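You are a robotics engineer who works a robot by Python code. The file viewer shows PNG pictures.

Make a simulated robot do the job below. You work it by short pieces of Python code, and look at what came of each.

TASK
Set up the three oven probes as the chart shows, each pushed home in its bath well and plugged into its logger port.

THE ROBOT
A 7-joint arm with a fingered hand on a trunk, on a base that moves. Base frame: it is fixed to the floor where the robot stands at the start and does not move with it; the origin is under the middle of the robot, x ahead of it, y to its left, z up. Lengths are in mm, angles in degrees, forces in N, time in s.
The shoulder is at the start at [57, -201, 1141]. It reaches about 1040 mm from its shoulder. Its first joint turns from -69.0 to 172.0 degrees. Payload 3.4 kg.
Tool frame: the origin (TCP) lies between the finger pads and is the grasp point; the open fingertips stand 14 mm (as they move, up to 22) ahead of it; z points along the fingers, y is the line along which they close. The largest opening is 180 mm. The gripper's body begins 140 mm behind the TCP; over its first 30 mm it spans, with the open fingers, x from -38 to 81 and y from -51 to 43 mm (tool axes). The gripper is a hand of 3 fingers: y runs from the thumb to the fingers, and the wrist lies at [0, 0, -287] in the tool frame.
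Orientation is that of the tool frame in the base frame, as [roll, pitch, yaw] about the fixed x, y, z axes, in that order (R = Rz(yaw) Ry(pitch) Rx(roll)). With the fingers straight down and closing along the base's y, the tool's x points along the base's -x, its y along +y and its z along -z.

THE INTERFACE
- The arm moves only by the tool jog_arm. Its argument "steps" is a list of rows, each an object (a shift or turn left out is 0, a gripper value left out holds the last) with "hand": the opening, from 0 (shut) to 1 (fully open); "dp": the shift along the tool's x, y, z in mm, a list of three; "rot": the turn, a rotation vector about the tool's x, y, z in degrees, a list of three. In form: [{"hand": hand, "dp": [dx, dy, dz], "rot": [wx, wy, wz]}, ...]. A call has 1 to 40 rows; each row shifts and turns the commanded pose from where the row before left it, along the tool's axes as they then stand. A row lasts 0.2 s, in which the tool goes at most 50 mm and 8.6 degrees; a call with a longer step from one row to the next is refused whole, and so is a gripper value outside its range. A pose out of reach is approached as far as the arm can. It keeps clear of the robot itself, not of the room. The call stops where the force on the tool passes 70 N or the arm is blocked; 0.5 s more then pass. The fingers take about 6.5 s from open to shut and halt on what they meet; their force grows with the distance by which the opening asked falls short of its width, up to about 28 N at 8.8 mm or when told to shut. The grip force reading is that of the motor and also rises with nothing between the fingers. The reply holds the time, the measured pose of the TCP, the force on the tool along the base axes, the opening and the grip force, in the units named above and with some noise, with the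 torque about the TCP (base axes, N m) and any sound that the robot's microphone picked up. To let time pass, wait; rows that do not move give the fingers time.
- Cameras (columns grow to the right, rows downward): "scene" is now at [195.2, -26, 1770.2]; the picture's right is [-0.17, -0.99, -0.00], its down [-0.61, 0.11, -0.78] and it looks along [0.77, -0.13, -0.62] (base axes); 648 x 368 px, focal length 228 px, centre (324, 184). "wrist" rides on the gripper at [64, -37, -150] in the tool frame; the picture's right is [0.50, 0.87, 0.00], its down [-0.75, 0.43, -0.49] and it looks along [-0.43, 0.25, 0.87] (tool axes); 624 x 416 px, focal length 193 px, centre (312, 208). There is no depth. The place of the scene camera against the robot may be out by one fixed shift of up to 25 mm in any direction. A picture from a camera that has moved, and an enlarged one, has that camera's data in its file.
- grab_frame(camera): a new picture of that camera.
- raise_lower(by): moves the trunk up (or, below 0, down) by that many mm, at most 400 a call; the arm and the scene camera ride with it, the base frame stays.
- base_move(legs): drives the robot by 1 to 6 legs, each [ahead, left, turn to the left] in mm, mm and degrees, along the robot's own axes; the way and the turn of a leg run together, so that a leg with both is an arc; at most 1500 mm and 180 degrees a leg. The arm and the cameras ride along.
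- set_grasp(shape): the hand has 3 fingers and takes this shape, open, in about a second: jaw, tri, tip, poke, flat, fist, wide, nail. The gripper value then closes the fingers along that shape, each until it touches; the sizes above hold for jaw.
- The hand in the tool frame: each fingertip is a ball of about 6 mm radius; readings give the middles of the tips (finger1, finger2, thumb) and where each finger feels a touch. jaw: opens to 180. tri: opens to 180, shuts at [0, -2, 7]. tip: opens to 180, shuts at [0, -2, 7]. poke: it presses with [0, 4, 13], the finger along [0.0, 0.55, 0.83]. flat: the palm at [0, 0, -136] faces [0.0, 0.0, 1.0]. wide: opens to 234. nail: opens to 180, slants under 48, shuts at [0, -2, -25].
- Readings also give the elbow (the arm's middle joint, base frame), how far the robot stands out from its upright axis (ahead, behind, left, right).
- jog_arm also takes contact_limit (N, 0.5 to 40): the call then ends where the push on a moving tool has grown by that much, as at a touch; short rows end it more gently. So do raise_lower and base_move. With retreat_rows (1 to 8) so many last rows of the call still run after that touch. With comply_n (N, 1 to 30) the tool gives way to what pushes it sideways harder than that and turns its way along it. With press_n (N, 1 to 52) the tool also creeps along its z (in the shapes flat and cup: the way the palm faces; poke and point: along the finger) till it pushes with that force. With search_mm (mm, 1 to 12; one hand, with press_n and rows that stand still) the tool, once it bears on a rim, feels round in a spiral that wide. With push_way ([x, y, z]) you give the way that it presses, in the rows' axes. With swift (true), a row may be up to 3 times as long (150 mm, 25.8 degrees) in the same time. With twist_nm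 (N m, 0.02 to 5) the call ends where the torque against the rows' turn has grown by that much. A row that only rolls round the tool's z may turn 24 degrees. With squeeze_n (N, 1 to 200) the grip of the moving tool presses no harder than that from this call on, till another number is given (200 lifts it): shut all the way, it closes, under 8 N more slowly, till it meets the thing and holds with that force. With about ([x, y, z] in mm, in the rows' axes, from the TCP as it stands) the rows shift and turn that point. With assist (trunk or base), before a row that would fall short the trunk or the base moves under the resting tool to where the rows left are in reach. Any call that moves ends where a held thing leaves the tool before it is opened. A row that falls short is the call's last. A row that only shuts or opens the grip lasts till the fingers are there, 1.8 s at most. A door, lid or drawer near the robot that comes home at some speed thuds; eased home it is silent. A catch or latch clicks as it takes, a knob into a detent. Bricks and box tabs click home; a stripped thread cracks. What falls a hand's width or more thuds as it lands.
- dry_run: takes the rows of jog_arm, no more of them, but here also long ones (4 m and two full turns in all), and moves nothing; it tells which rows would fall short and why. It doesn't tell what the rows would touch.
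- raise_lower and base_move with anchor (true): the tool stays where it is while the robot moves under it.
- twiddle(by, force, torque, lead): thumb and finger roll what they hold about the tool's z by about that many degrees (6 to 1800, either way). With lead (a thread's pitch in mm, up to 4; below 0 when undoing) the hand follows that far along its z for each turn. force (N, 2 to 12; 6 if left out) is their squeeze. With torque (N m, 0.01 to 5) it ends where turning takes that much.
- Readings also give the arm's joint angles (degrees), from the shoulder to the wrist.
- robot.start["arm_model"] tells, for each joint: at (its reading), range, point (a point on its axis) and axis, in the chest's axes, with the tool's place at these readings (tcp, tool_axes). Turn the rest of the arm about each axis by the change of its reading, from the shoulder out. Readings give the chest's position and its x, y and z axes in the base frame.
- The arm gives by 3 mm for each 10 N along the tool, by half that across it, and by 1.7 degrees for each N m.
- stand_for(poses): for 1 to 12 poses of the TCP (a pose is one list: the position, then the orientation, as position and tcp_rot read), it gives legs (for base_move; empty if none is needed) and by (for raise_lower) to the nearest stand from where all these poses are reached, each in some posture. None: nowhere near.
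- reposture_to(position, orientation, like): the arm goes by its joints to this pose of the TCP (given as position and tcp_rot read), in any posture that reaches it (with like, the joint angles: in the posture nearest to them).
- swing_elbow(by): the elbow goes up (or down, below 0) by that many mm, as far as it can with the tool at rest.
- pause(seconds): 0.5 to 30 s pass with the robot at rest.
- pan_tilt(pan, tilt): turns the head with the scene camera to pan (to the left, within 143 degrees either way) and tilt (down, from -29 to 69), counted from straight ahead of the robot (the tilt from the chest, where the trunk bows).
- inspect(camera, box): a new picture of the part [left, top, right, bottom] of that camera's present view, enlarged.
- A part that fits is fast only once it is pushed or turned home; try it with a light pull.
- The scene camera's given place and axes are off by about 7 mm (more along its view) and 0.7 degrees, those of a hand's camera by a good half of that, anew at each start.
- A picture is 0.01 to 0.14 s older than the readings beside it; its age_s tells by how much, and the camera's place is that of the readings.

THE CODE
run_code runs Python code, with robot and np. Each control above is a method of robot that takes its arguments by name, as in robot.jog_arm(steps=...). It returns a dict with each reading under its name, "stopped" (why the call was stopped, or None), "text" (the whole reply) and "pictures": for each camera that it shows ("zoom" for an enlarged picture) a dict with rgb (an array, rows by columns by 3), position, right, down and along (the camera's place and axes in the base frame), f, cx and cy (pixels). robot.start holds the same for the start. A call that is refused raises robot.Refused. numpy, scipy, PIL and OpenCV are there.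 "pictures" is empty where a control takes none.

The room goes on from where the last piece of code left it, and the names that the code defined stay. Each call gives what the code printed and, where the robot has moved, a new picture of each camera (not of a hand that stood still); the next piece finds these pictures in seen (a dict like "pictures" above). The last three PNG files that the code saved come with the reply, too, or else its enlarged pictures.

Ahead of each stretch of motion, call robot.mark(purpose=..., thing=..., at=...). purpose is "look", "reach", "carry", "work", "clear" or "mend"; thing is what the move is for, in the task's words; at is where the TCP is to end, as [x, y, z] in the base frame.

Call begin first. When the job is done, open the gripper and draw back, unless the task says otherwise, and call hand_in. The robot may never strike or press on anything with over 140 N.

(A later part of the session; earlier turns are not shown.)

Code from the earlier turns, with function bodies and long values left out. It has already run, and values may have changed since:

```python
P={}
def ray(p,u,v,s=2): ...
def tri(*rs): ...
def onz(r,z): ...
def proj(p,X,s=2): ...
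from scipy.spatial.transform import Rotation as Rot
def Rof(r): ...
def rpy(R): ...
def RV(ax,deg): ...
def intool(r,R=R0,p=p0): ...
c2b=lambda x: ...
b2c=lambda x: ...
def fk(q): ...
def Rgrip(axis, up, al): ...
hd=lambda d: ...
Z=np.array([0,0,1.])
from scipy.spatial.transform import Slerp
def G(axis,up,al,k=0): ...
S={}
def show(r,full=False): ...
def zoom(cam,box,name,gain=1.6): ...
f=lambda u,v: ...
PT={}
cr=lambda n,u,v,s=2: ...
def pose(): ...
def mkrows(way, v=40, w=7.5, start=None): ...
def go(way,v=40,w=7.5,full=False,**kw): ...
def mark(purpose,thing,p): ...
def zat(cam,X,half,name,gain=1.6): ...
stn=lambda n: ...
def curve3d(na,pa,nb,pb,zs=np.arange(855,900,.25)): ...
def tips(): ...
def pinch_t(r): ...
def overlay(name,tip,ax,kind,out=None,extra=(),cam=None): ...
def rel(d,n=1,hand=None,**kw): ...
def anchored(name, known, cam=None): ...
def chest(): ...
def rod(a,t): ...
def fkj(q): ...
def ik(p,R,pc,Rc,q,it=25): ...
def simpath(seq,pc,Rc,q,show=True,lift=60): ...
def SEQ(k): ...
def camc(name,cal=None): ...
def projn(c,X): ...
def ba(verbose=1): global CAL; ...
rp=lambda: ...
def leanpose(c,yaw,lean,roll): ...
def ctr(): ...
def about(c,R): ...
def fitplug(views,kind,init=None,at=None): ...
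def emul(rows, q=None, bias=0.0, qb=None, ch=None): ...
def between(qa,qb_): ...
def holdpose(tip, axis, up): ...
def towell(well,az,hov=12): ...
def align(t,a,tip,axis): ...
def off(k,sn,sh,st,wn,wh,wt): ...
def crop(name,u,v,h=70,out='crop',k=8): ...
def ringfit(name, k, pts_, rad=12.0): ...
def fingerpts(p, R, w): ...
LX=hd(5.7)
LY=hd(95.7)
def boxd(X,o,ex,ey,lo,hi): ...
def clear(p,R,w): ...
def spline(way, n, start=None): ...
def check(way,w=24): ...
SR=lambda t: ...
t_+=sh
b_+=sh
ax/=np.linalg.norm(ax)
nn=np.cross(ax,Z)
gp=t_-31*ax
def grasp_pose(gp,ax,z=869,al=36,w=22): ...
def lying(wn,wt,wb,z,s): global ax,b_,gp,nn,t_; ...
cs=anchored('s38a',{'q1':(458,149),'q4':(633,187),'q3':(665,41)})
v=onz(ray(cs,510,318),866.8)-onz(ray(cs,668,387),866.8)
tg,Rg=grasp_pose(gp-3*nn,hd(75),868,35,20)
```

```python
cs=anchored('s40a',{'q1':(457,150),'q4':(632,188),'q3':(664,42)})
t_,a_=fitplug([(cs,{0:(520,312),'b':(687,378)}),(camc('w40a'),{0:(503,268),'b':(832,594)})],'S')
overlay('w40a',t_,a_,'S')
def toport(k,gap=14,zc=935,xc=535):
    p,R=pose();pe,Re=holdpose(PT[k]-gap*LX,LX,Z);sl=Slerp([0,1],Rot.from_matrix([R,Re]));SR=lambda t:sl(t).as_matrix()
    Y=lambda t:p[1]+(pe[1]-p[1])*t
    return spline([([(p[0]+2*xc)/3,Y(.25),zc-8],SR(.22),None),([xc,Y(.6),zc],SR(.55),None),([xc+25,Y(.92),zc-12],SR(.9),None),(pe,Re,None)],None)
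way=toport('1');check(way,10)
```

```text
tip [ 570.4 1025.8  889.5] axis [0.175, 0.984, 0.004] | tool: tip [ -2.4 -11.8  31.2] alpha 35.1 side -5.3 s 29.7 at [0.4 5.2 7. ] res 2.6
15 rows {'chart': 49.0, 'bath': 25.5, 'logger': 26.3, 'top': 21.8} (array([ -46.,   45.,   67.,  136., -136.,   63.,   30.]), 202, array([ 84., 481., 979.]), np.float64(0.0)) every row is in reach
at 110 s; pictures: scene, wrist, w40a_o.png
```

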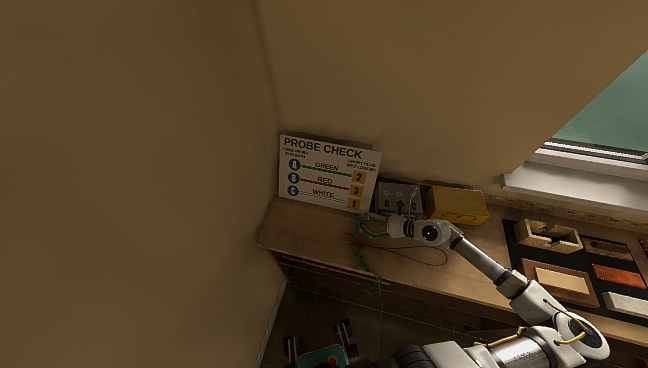

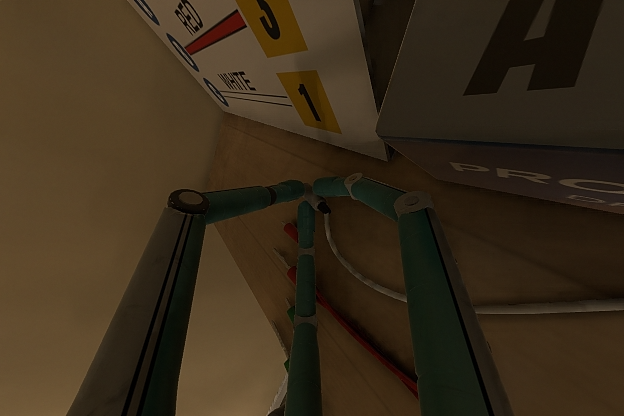

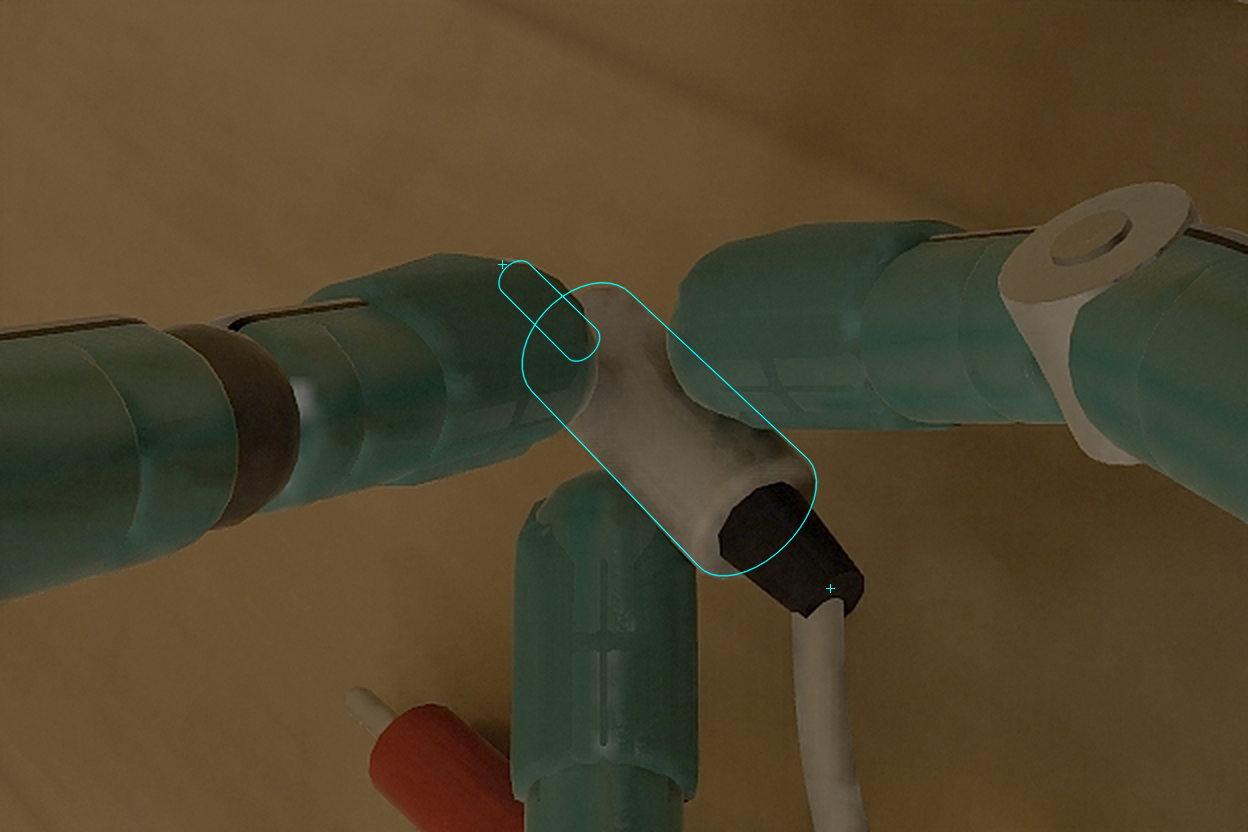

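```python
r=go(way,v=49,w=8.55,full=True)
zat('scene',[600,760,890],70,'s41b');zat('wrist',PT['1']-15*LX,60,'w41a');zat('scene',PT['1']-15*LX,26,'s41a');
```

```text
clock: 116.6
position: [879.9, -232.2, 902.0]
tcp_rot: [-124.9, -3.7, -151.9]
contact_force: [-0.1, -0.6, -0.6]
torque: [0.02, 0.03, -0.05]
grip_width: 9.8
grip_force: 1.5
shape: jaw
fingertips: [[10.4, 4.4, 8.0], [-11.3, 4.9, 7.0], [-0.1, -10.0, 7.3]]
touch: [[6.1, 6.2, 7.8], [-5.8, 4.5, 7.7], -]
joint angles: [-36.9, 41.9, 64.4, 134.5, -135.4, 68.7, 23.6]
elbow: [490.1, 149.9, 939.7]
joints allow a turn about the tool's z of: [230.0, -210.0]
trunk travel left (down, up): [-249.0, 294.0]
robot x, y, heading: [853.3, 484.4, -34.0]
stands out: [439.0, 283.0, 269.0, 609.0]
chest position: [884.2, 455.7, 1142.1]
chest axes: [[0.8245, -0.5516, -0.1262], [0.5567, 0.8307, 0.0057], [0.1017, -0.075, 0.992]]
head pan, tilt: [-13.9, 54.9]
at 119 s; pictures: scene, wrist, s41b.png, w41a.png, s41a.png
```

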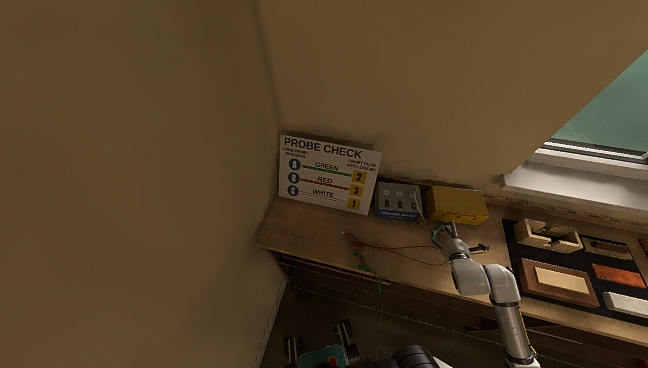

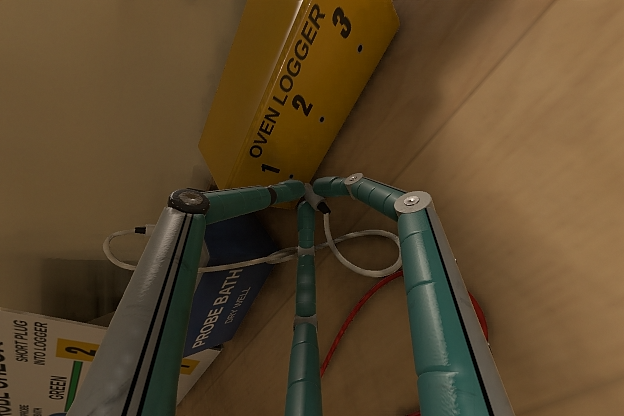

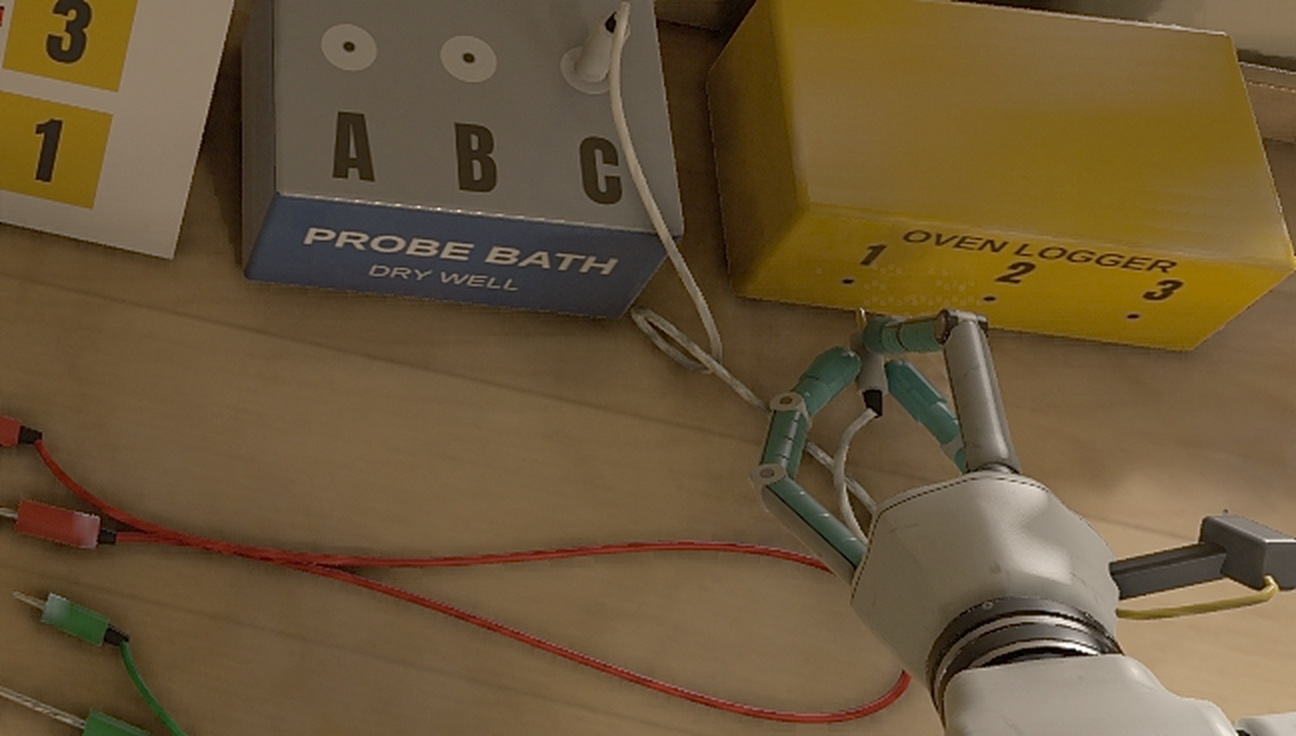

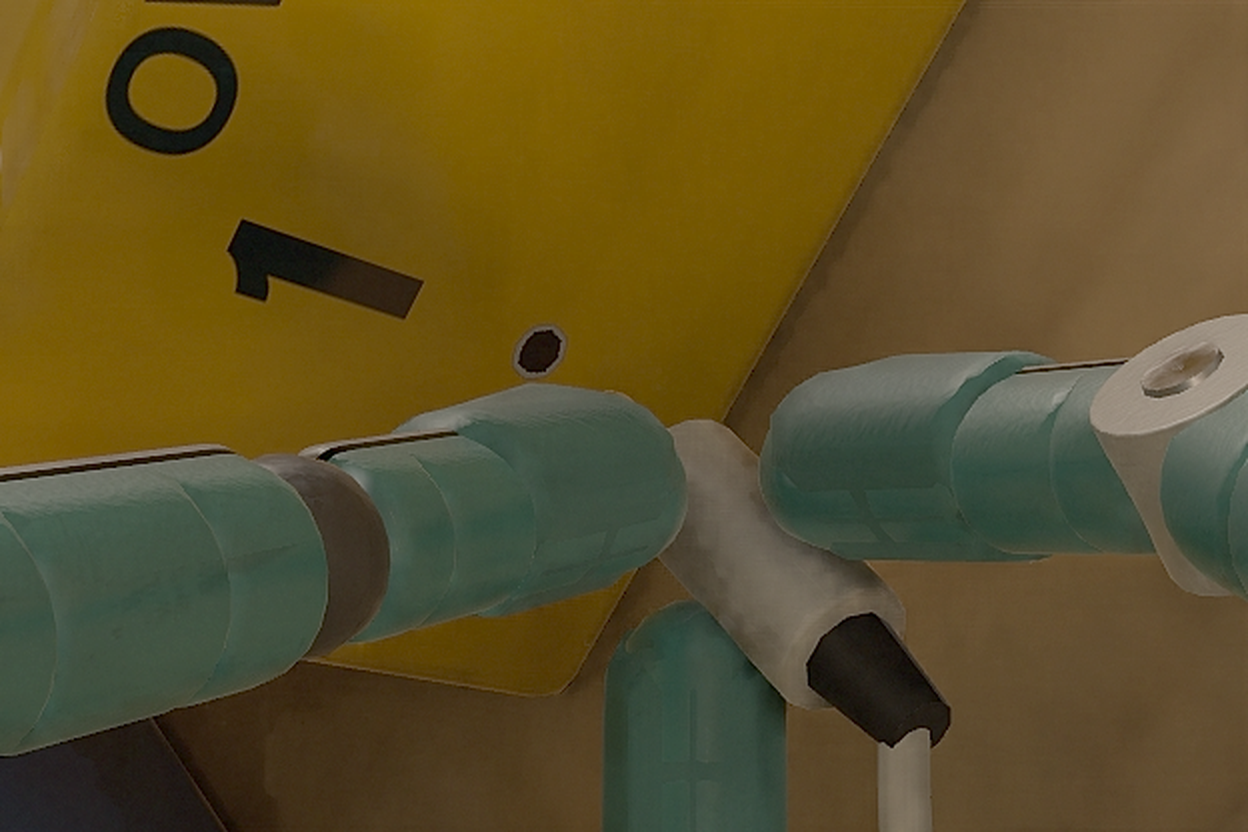

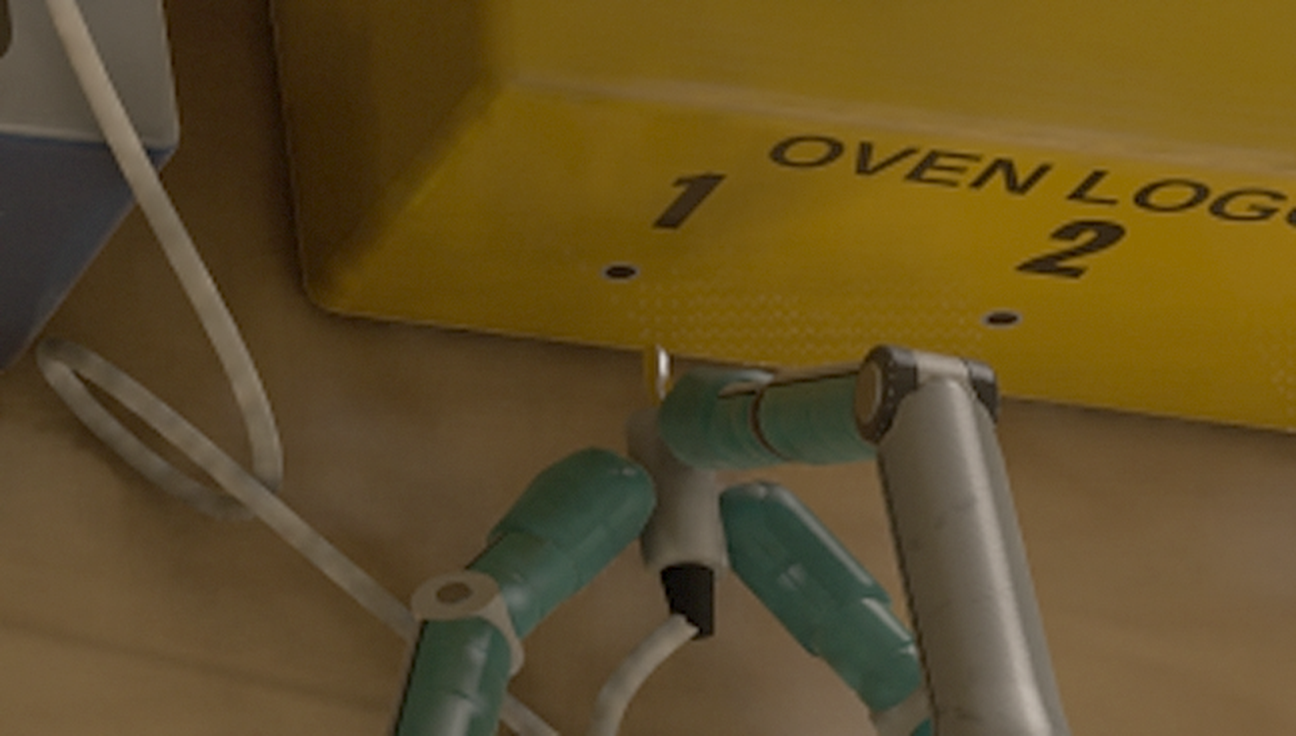

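```python
cs=anchored('s41a',{'1':(620,272)});cw=anchored('w41a',{'1':(540,351.5)})
t_,a_=fitplug([(cs,{0:(655,344),'b':(694,632)}),(cw,{0:(591,397),'b':(918,721)})],'S')
lg=lambda v:np.array([v@LX,v@LY,v[2]])
print(lg(t_-PT['1']),lg(a_)*57.3);d=off('1','s41a',(620,272),(655,344),'w41a',(540,351.5),(591,397));print(lg(d))
print(tri(cr('w41a',540,351.5),cr('s41a',620,272)),PT['1'])
overlay('w41a',t_,a_,'S',cam=cw);overlay('s41a',t_,a_,'S',cam=cs);zoom('wrist',[240,20,400,190],'w41b');
```

```text
tip [646.7 671.  894.5] axis [0.996, 0.089, -0.005] | tool: tip [ -1.2 -11.6  29.6] alpha 34.9 side -4.8 s 27.6 at [1.1 4.2 7. ] res 0.8
[-14.   -1.8   3.9] [57.3 -0.6 -0.3]
offset [-14.3  -3.3   4.3] [0.1, 0.1]
[-14.6  -1.8   4.3]
(array([662.4, 676. , 889.3]), [0.5, 0.5]) [660.4 674.1 890.6]
at 121 s; pictures: w41a_o.png, s41a_o.png, w41b.png
```

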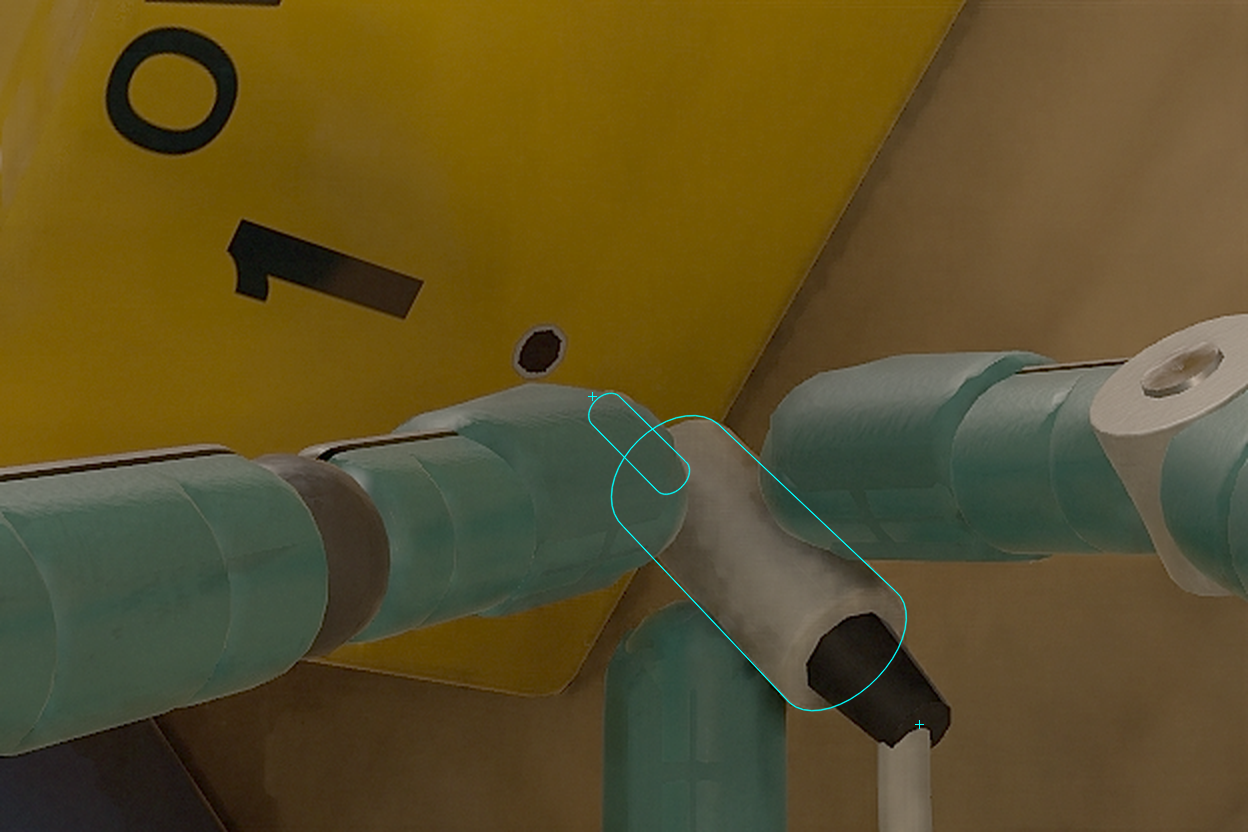

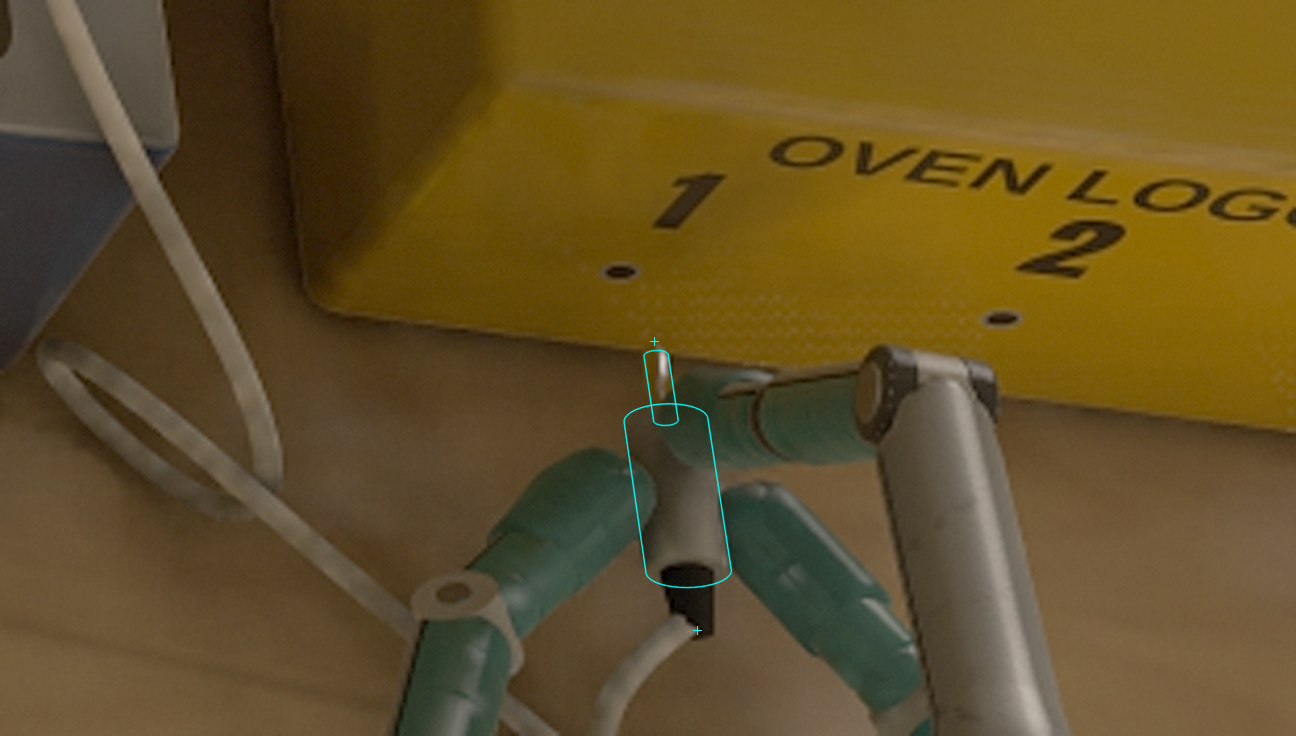

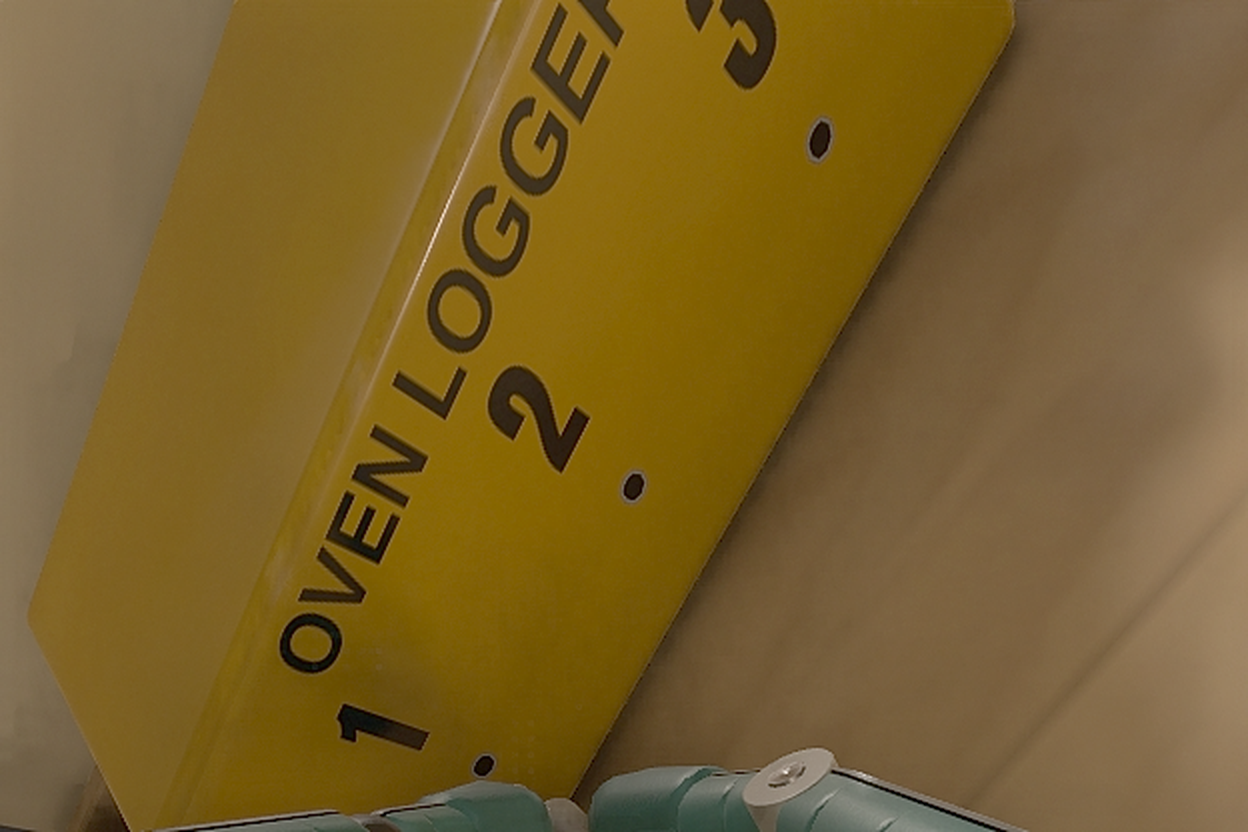

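```python
def onface(r_,k='1'):
    o,d=r_;return o+d*((PT[k]-o)@LX)/(d@LX)
PT['n1a']=onface(ray(cw,424,281));PT['n1b']=onface(ray(cw,404,319));print(lg(PT['n1a']-PT['1']),lg(PT['n1b']-PT['1']))
TIPW=(np.array([591,397])/2-[P['w41a']['cx'],P['w41a']['cy']])/P['w41a']['f']
tipw=lambda n:tuple((TIPW*P[n]['f']+[P[n]['cx'],P[n]['cy']])*2)
r=rel(11.8*LX+1.8*LY-4*Z,2)
zat('wrist',PT['1']-5*LX+5*Z,50,'w42a');zat('scene',PT['1']-8*LX,20,'s42a');print(tipw('w42a'))
```

```text
[-0.  -2.9 15.6] [-0.   1.1 15.7]
t 124.3 stop None | pos(c) [628.6 672.9 897. ] F(c) [-0.1 -0.3 -0.5] w 9.8 gf 1.5 q [ -36.   43.   62.  133. -137.   68.   24.]
(np.float64(648.0973134328358), np.float64(446.12847761194024))
at 126 s; pictures: scene, wrist, w42a.png, s42a.png
```

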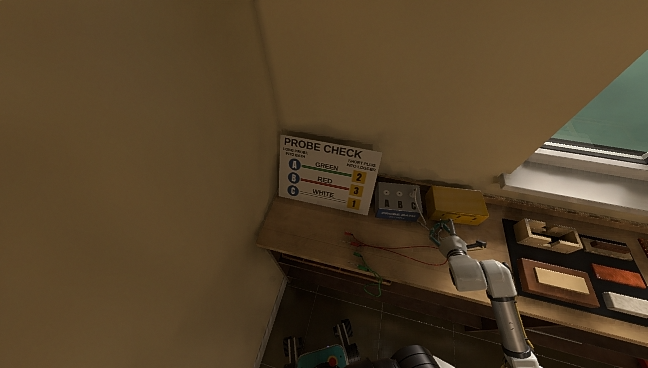

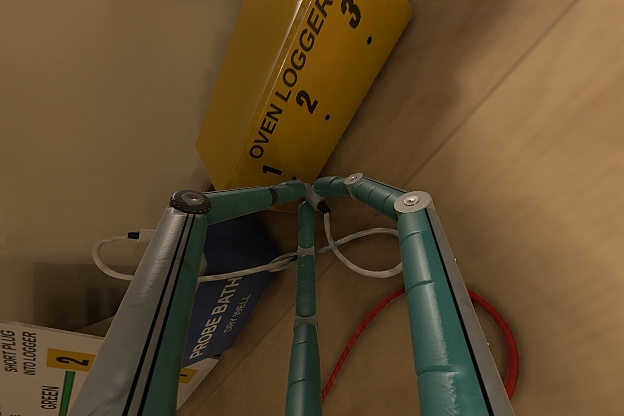

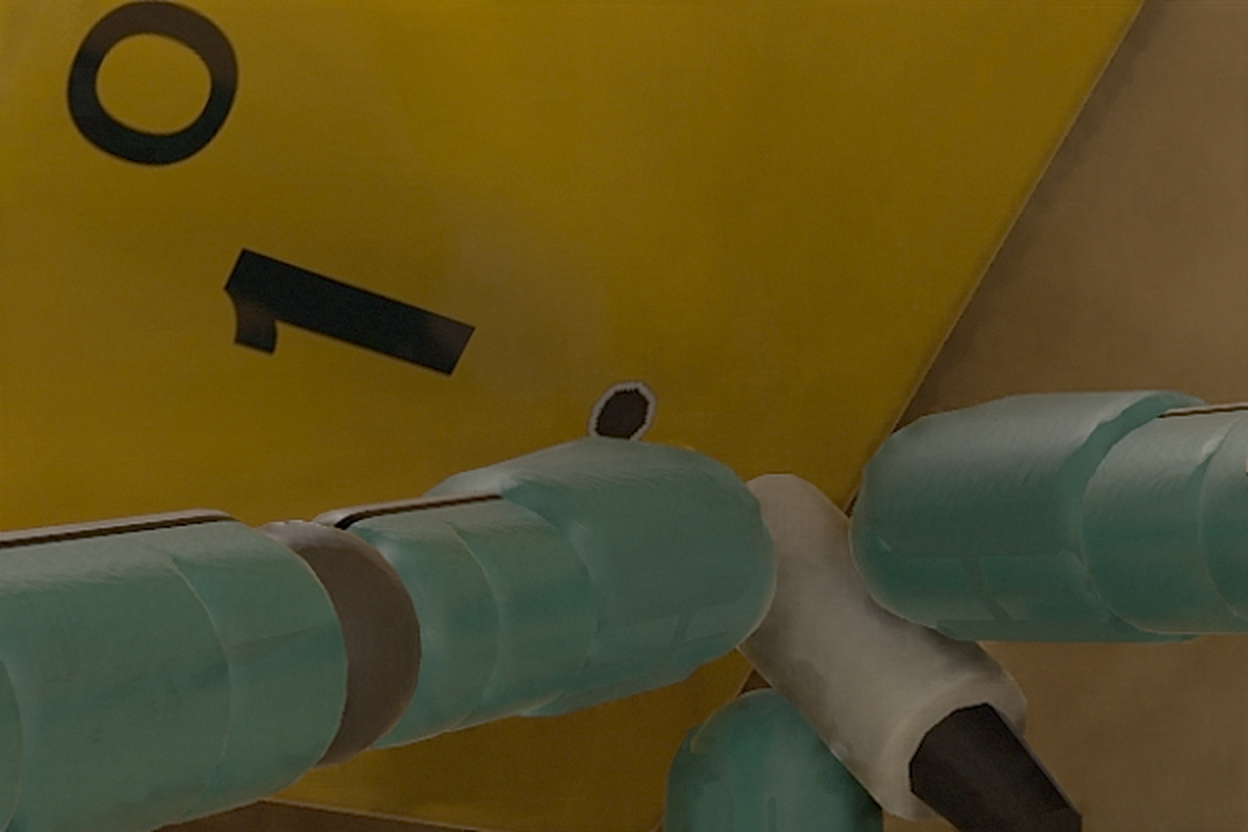

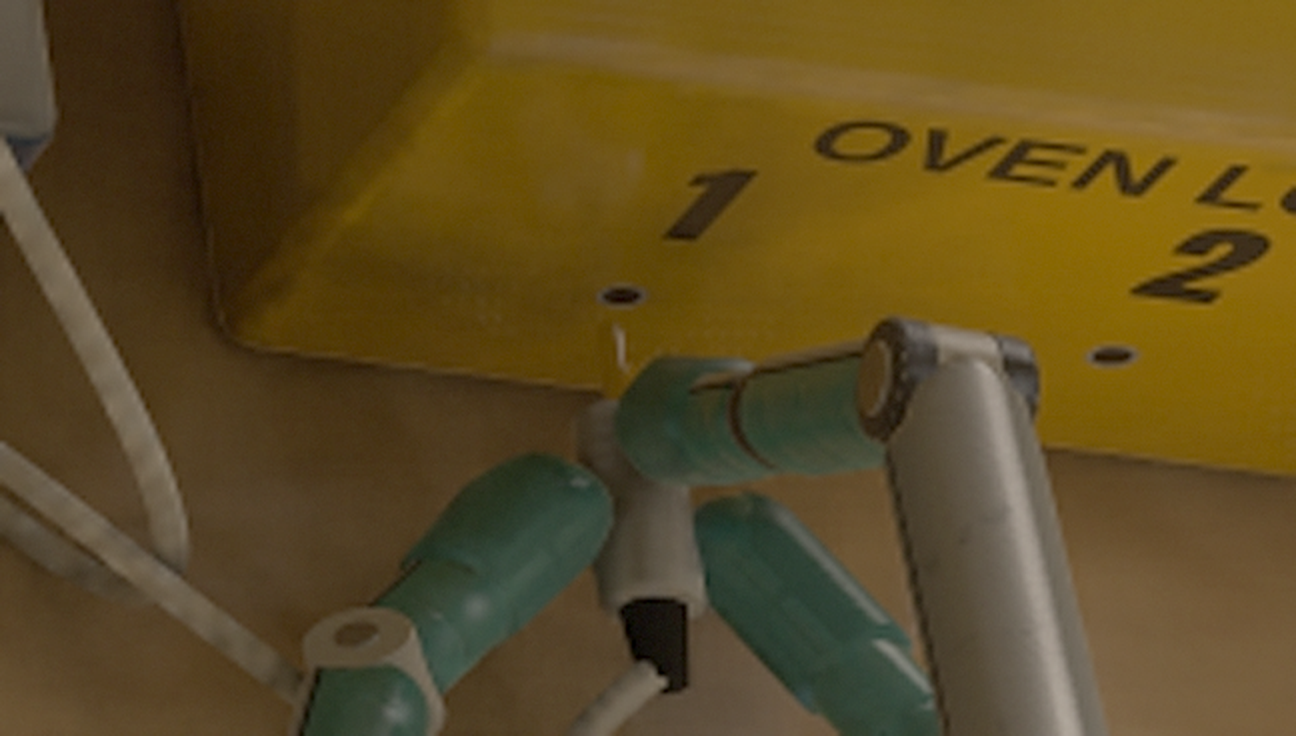

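```python
d=off('1','s42a',(622,296),(611,317),'w42a',(622,413),(648,447));print(lg(d), lg(pose()[0]-b2c([879.9,-232.2,902.0])))
```

```text
offset [-2.5  0.8 -1.6] [0.1, 0.1]
[-2.4  1.1 -1.6] [13.   1.6 -5. ]
at 126 s; pictures: none, as the robot has not moved
```

```python
r=rel(0.7*LX-0.9*LY+1.4*Z,1)
zat('wrist',PT['1']-5*LX+5*Z,50,'w43a');zat('scene',PT['1']-8*LX,20,'s43a');print(tipw('w43a'))
```

```text
t 128.6 stop None | pos(c) [629.3 673.1 897.3] F(c) [-0.5 -0.7 -0.6] w 8.9 gf 1.1 q [ -35.   43.   62.  133. -137.   68.   24.]
(np.float64(635.4973134328358), np.float64(433.72847761194026))
at 130 s; pictures: scene, wrist, w43a.png, s43a.png
```

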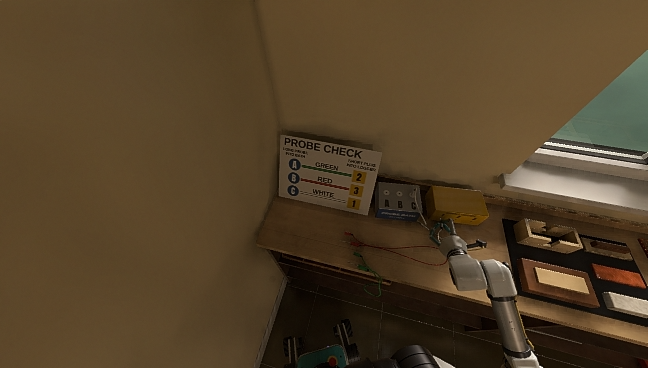

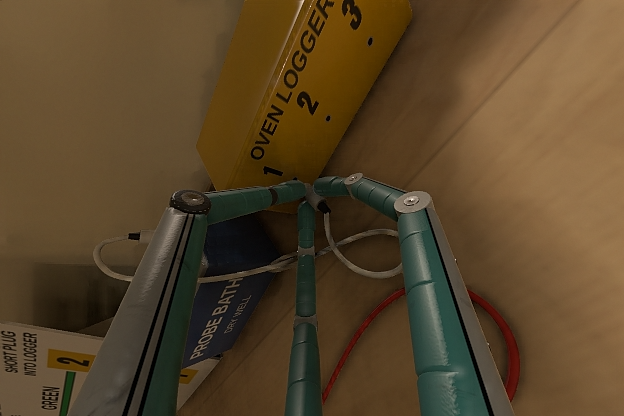

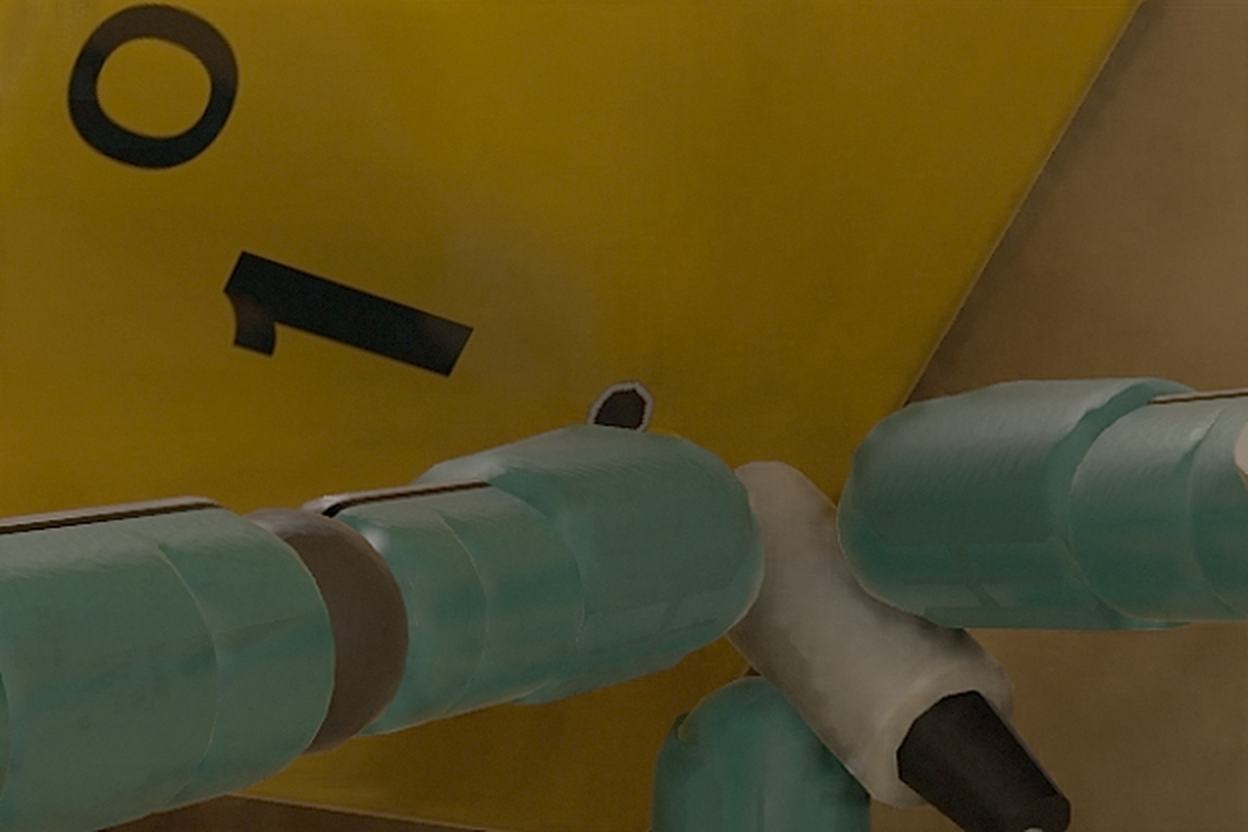

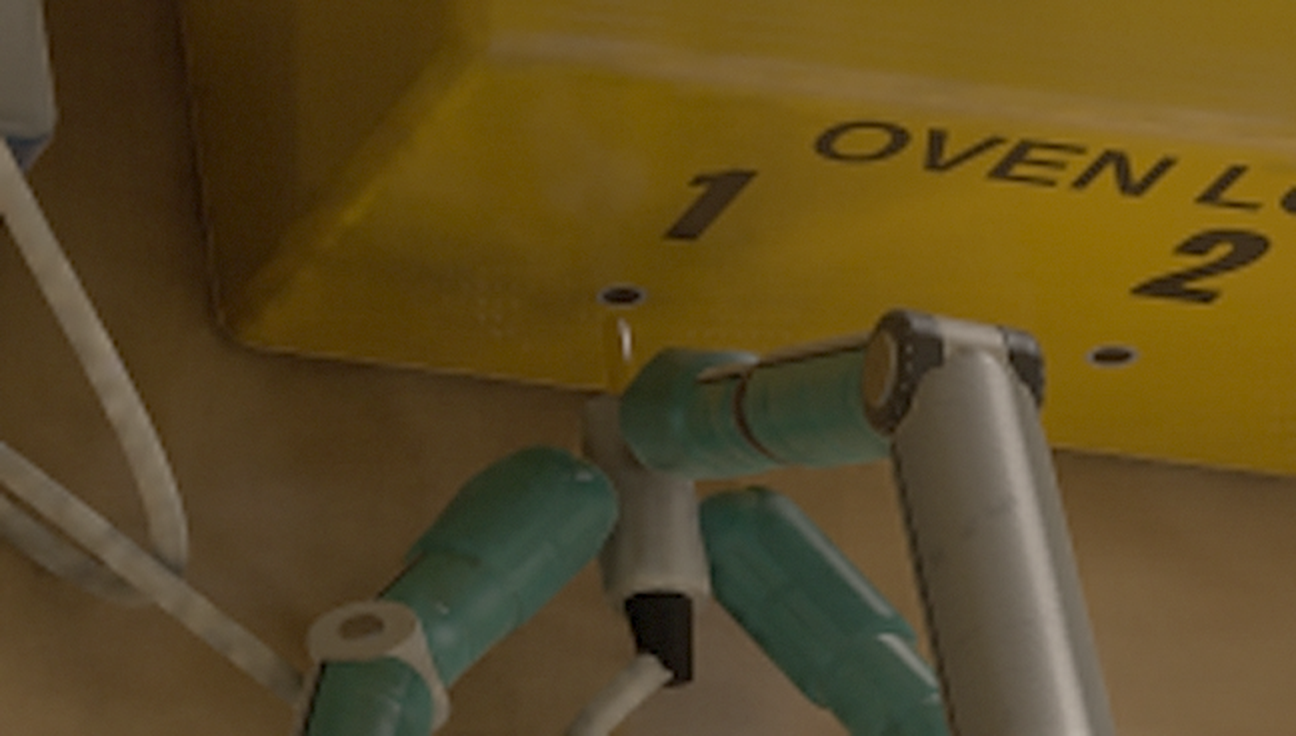

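```python
d=lg(off('1','s43a',(622,296),(616,310),'w43a',(619.5,413.5),(635.5,434.5)));print(d)
p,R=pose();x0=p@LX-d[0];cor=-d[1]*LY-d[2]*Z
mark('work','white plug',p+15*LX)
r=go([(p+cor,R,None),(p+cor+4*LX,R,None,2),(p+cor+13*LX,R,None,4)],contact_limit=3.5,full=True);print('depth',pose()[0]@LX-x0,lg(pose()[0]-p),lg(b2c(S['contact_force'])))
zat('wrist',PT['1']-12*LX+5*Z,50,'w44a');zat('scene',PT['1']-8*LX,20,'s44a');
```

```text
offset [-1.7  0.5 -0.9] [0.0, 0.0]
[-1.7  0.6 -0.9]
clock: 132.6
position: [895.7, -252.0, 899.1]
tcp_rot: [-124.8, -3.6, -151.9]
contact_force: [-0.9, 2.0, -0.2]
torque: [0.0, 0.0, 0.02]
grip_width: 9.0
grip_force: 0.9
shape: jaw
fingertips: [[10.4, 5.5, 7.9], [-9.7, 4.6, 6.5], [-0.2, -8.7, 6.9]]
touch: [[6.4, 5.6, 8.2], [-6.3, 6.8, 8.2], -]
joint angles: [-33.9, 45.3, 60.6, 131.2, -137.3, 68.5, 25.0]
elbow: [499.0, 127.0, 940.9]
joints allow a turn about the tool's z of: [220.0, -220.0]
trunk travel left (down, up): [-249.0, 294.0]
robot x, y, heading: [853.3, 484.4, -34.0]
stands out: [463.0, 283.0, 269.0, 616.0]
chest position: [884.2, 456.0, 1142.2]
chest axes: [[0.8244, -0.5517, -0.1261], [0.5568, 0.8307, 0.0055], [0.1017, -0.0747, 0.992]]
head pan, tilt: [-13.9, 54.9]
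depth 9.843929235264682 [11.5  0.5  1.8] [-2.2  0.4 -0.2]
at 134 s; pictures: scene, wrist, w44a.png, s44a.png
```

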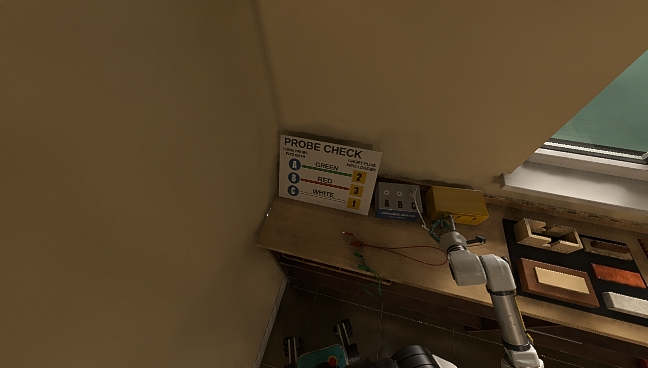

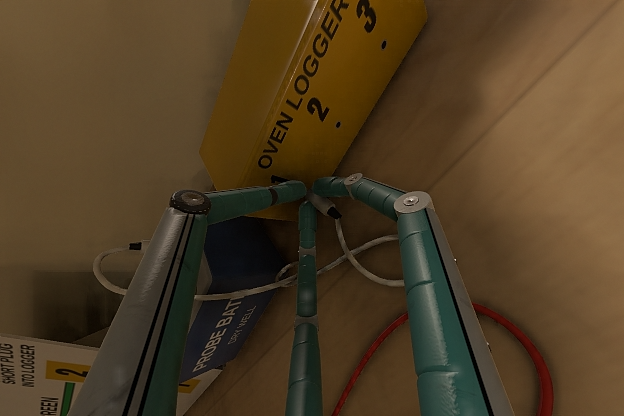

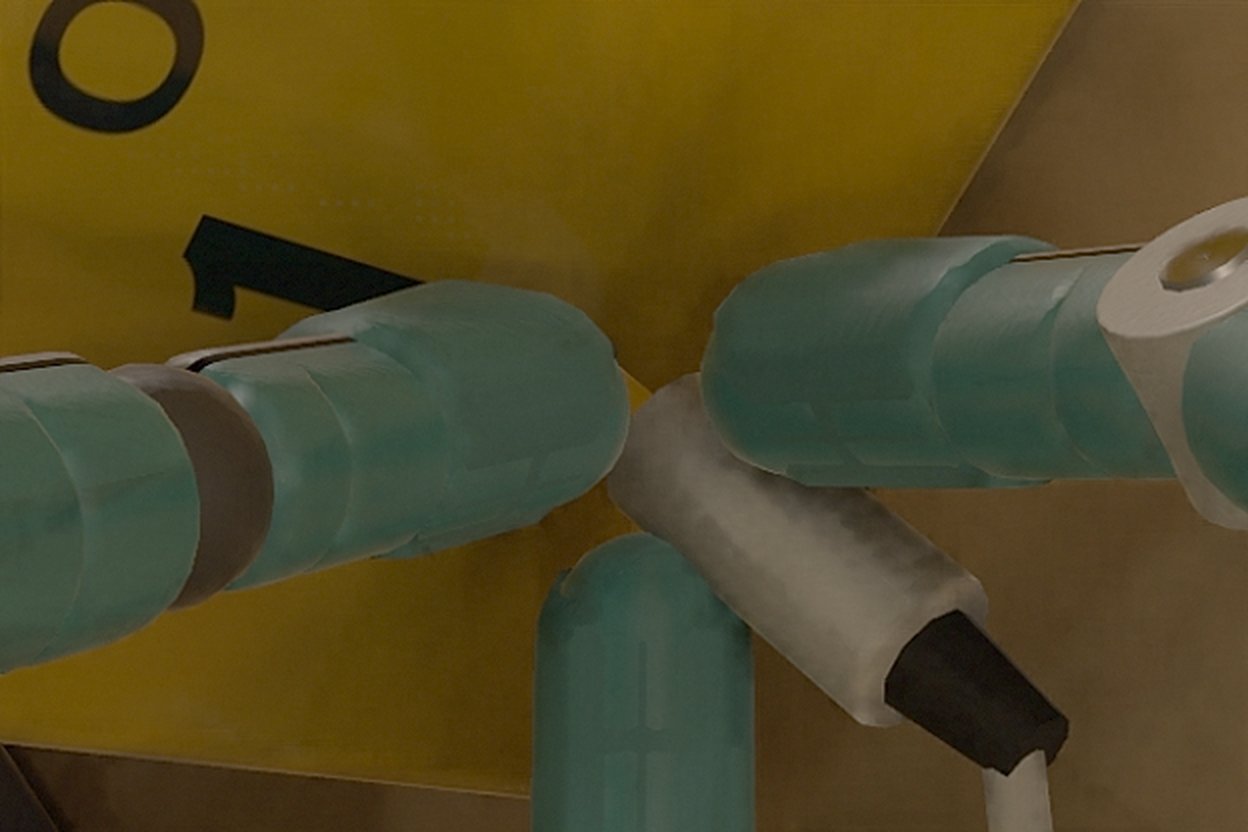

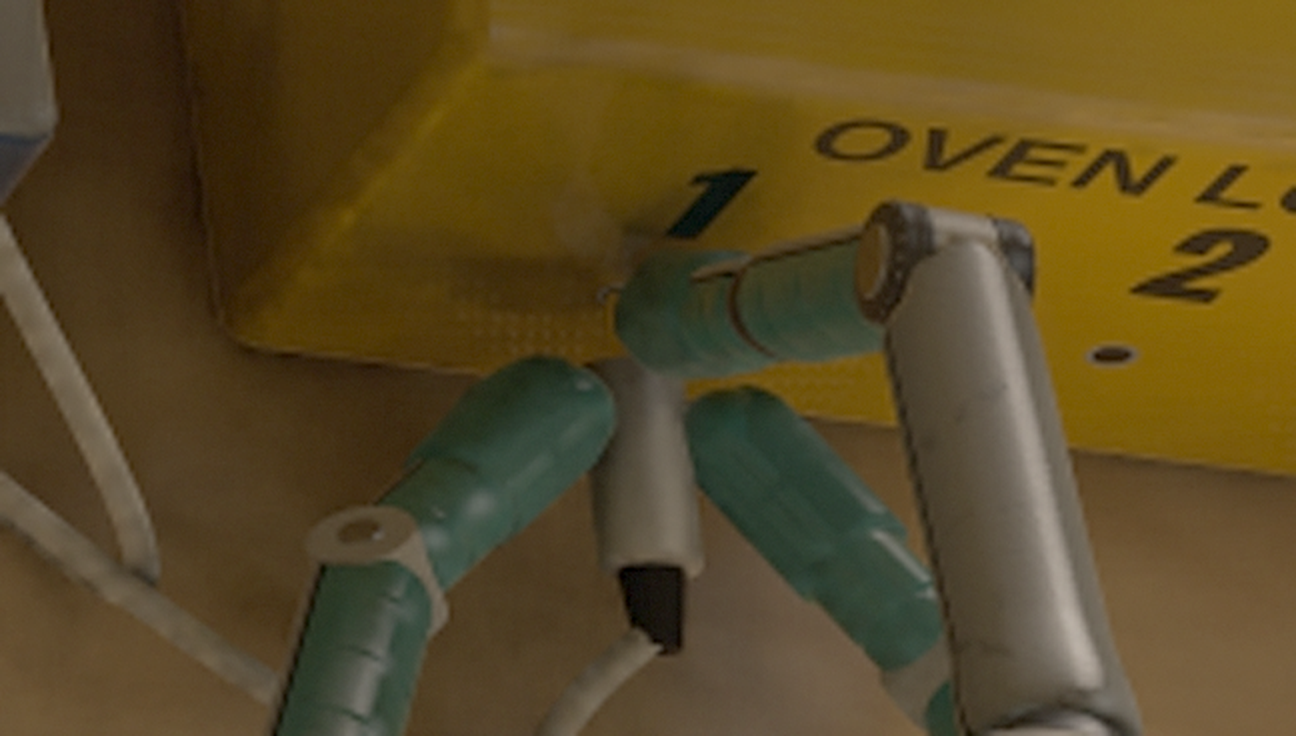

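```python
PT['n1c']=onface(ray(cw,242,219))
cs=anchored('s44a',{'1':(622,296)});cw4=anchored('w44a',{'n1c':(204,214)})
print(proj(cw4,PT['1']))
b_,e=tri(ray(cs,661,648),ray(cw4,1030,742));print(lg(b_-PT['1']),e)
t_,a_=fitplug([(cs,{'b':(661,648),40:(651,566)}),(cw4,{'b':(1030,742),14.5:(668,444)})],'S',np.r_[PT['1'],LX]);print(lg(t_-PT['1']),lg(a_)*57.3)
overlay('w44a',t_,a_,'S',cam=cw4,extra=[PT['1']]);overlay('s44a',t_,a_,'S',cam=cs,extra=[PT['1']])
```

```text
[580.1 368.6]
[-45.6  -0.8  -5.9] [0.0, 0.0]
tip [664.4 674.7 891.5] axis [0.984, 0.116, 0.138] | tool: tip [-0.3 -7.4 23.9] alpha 43.2 side -5.9 s 23.2 at [2.1 8.5 7. ] res 0.7
[4.1 0.2 0.9] [56.7  1.   7.9]
at 134 s; pictures: w44a_o.png, s44a_o.png
```

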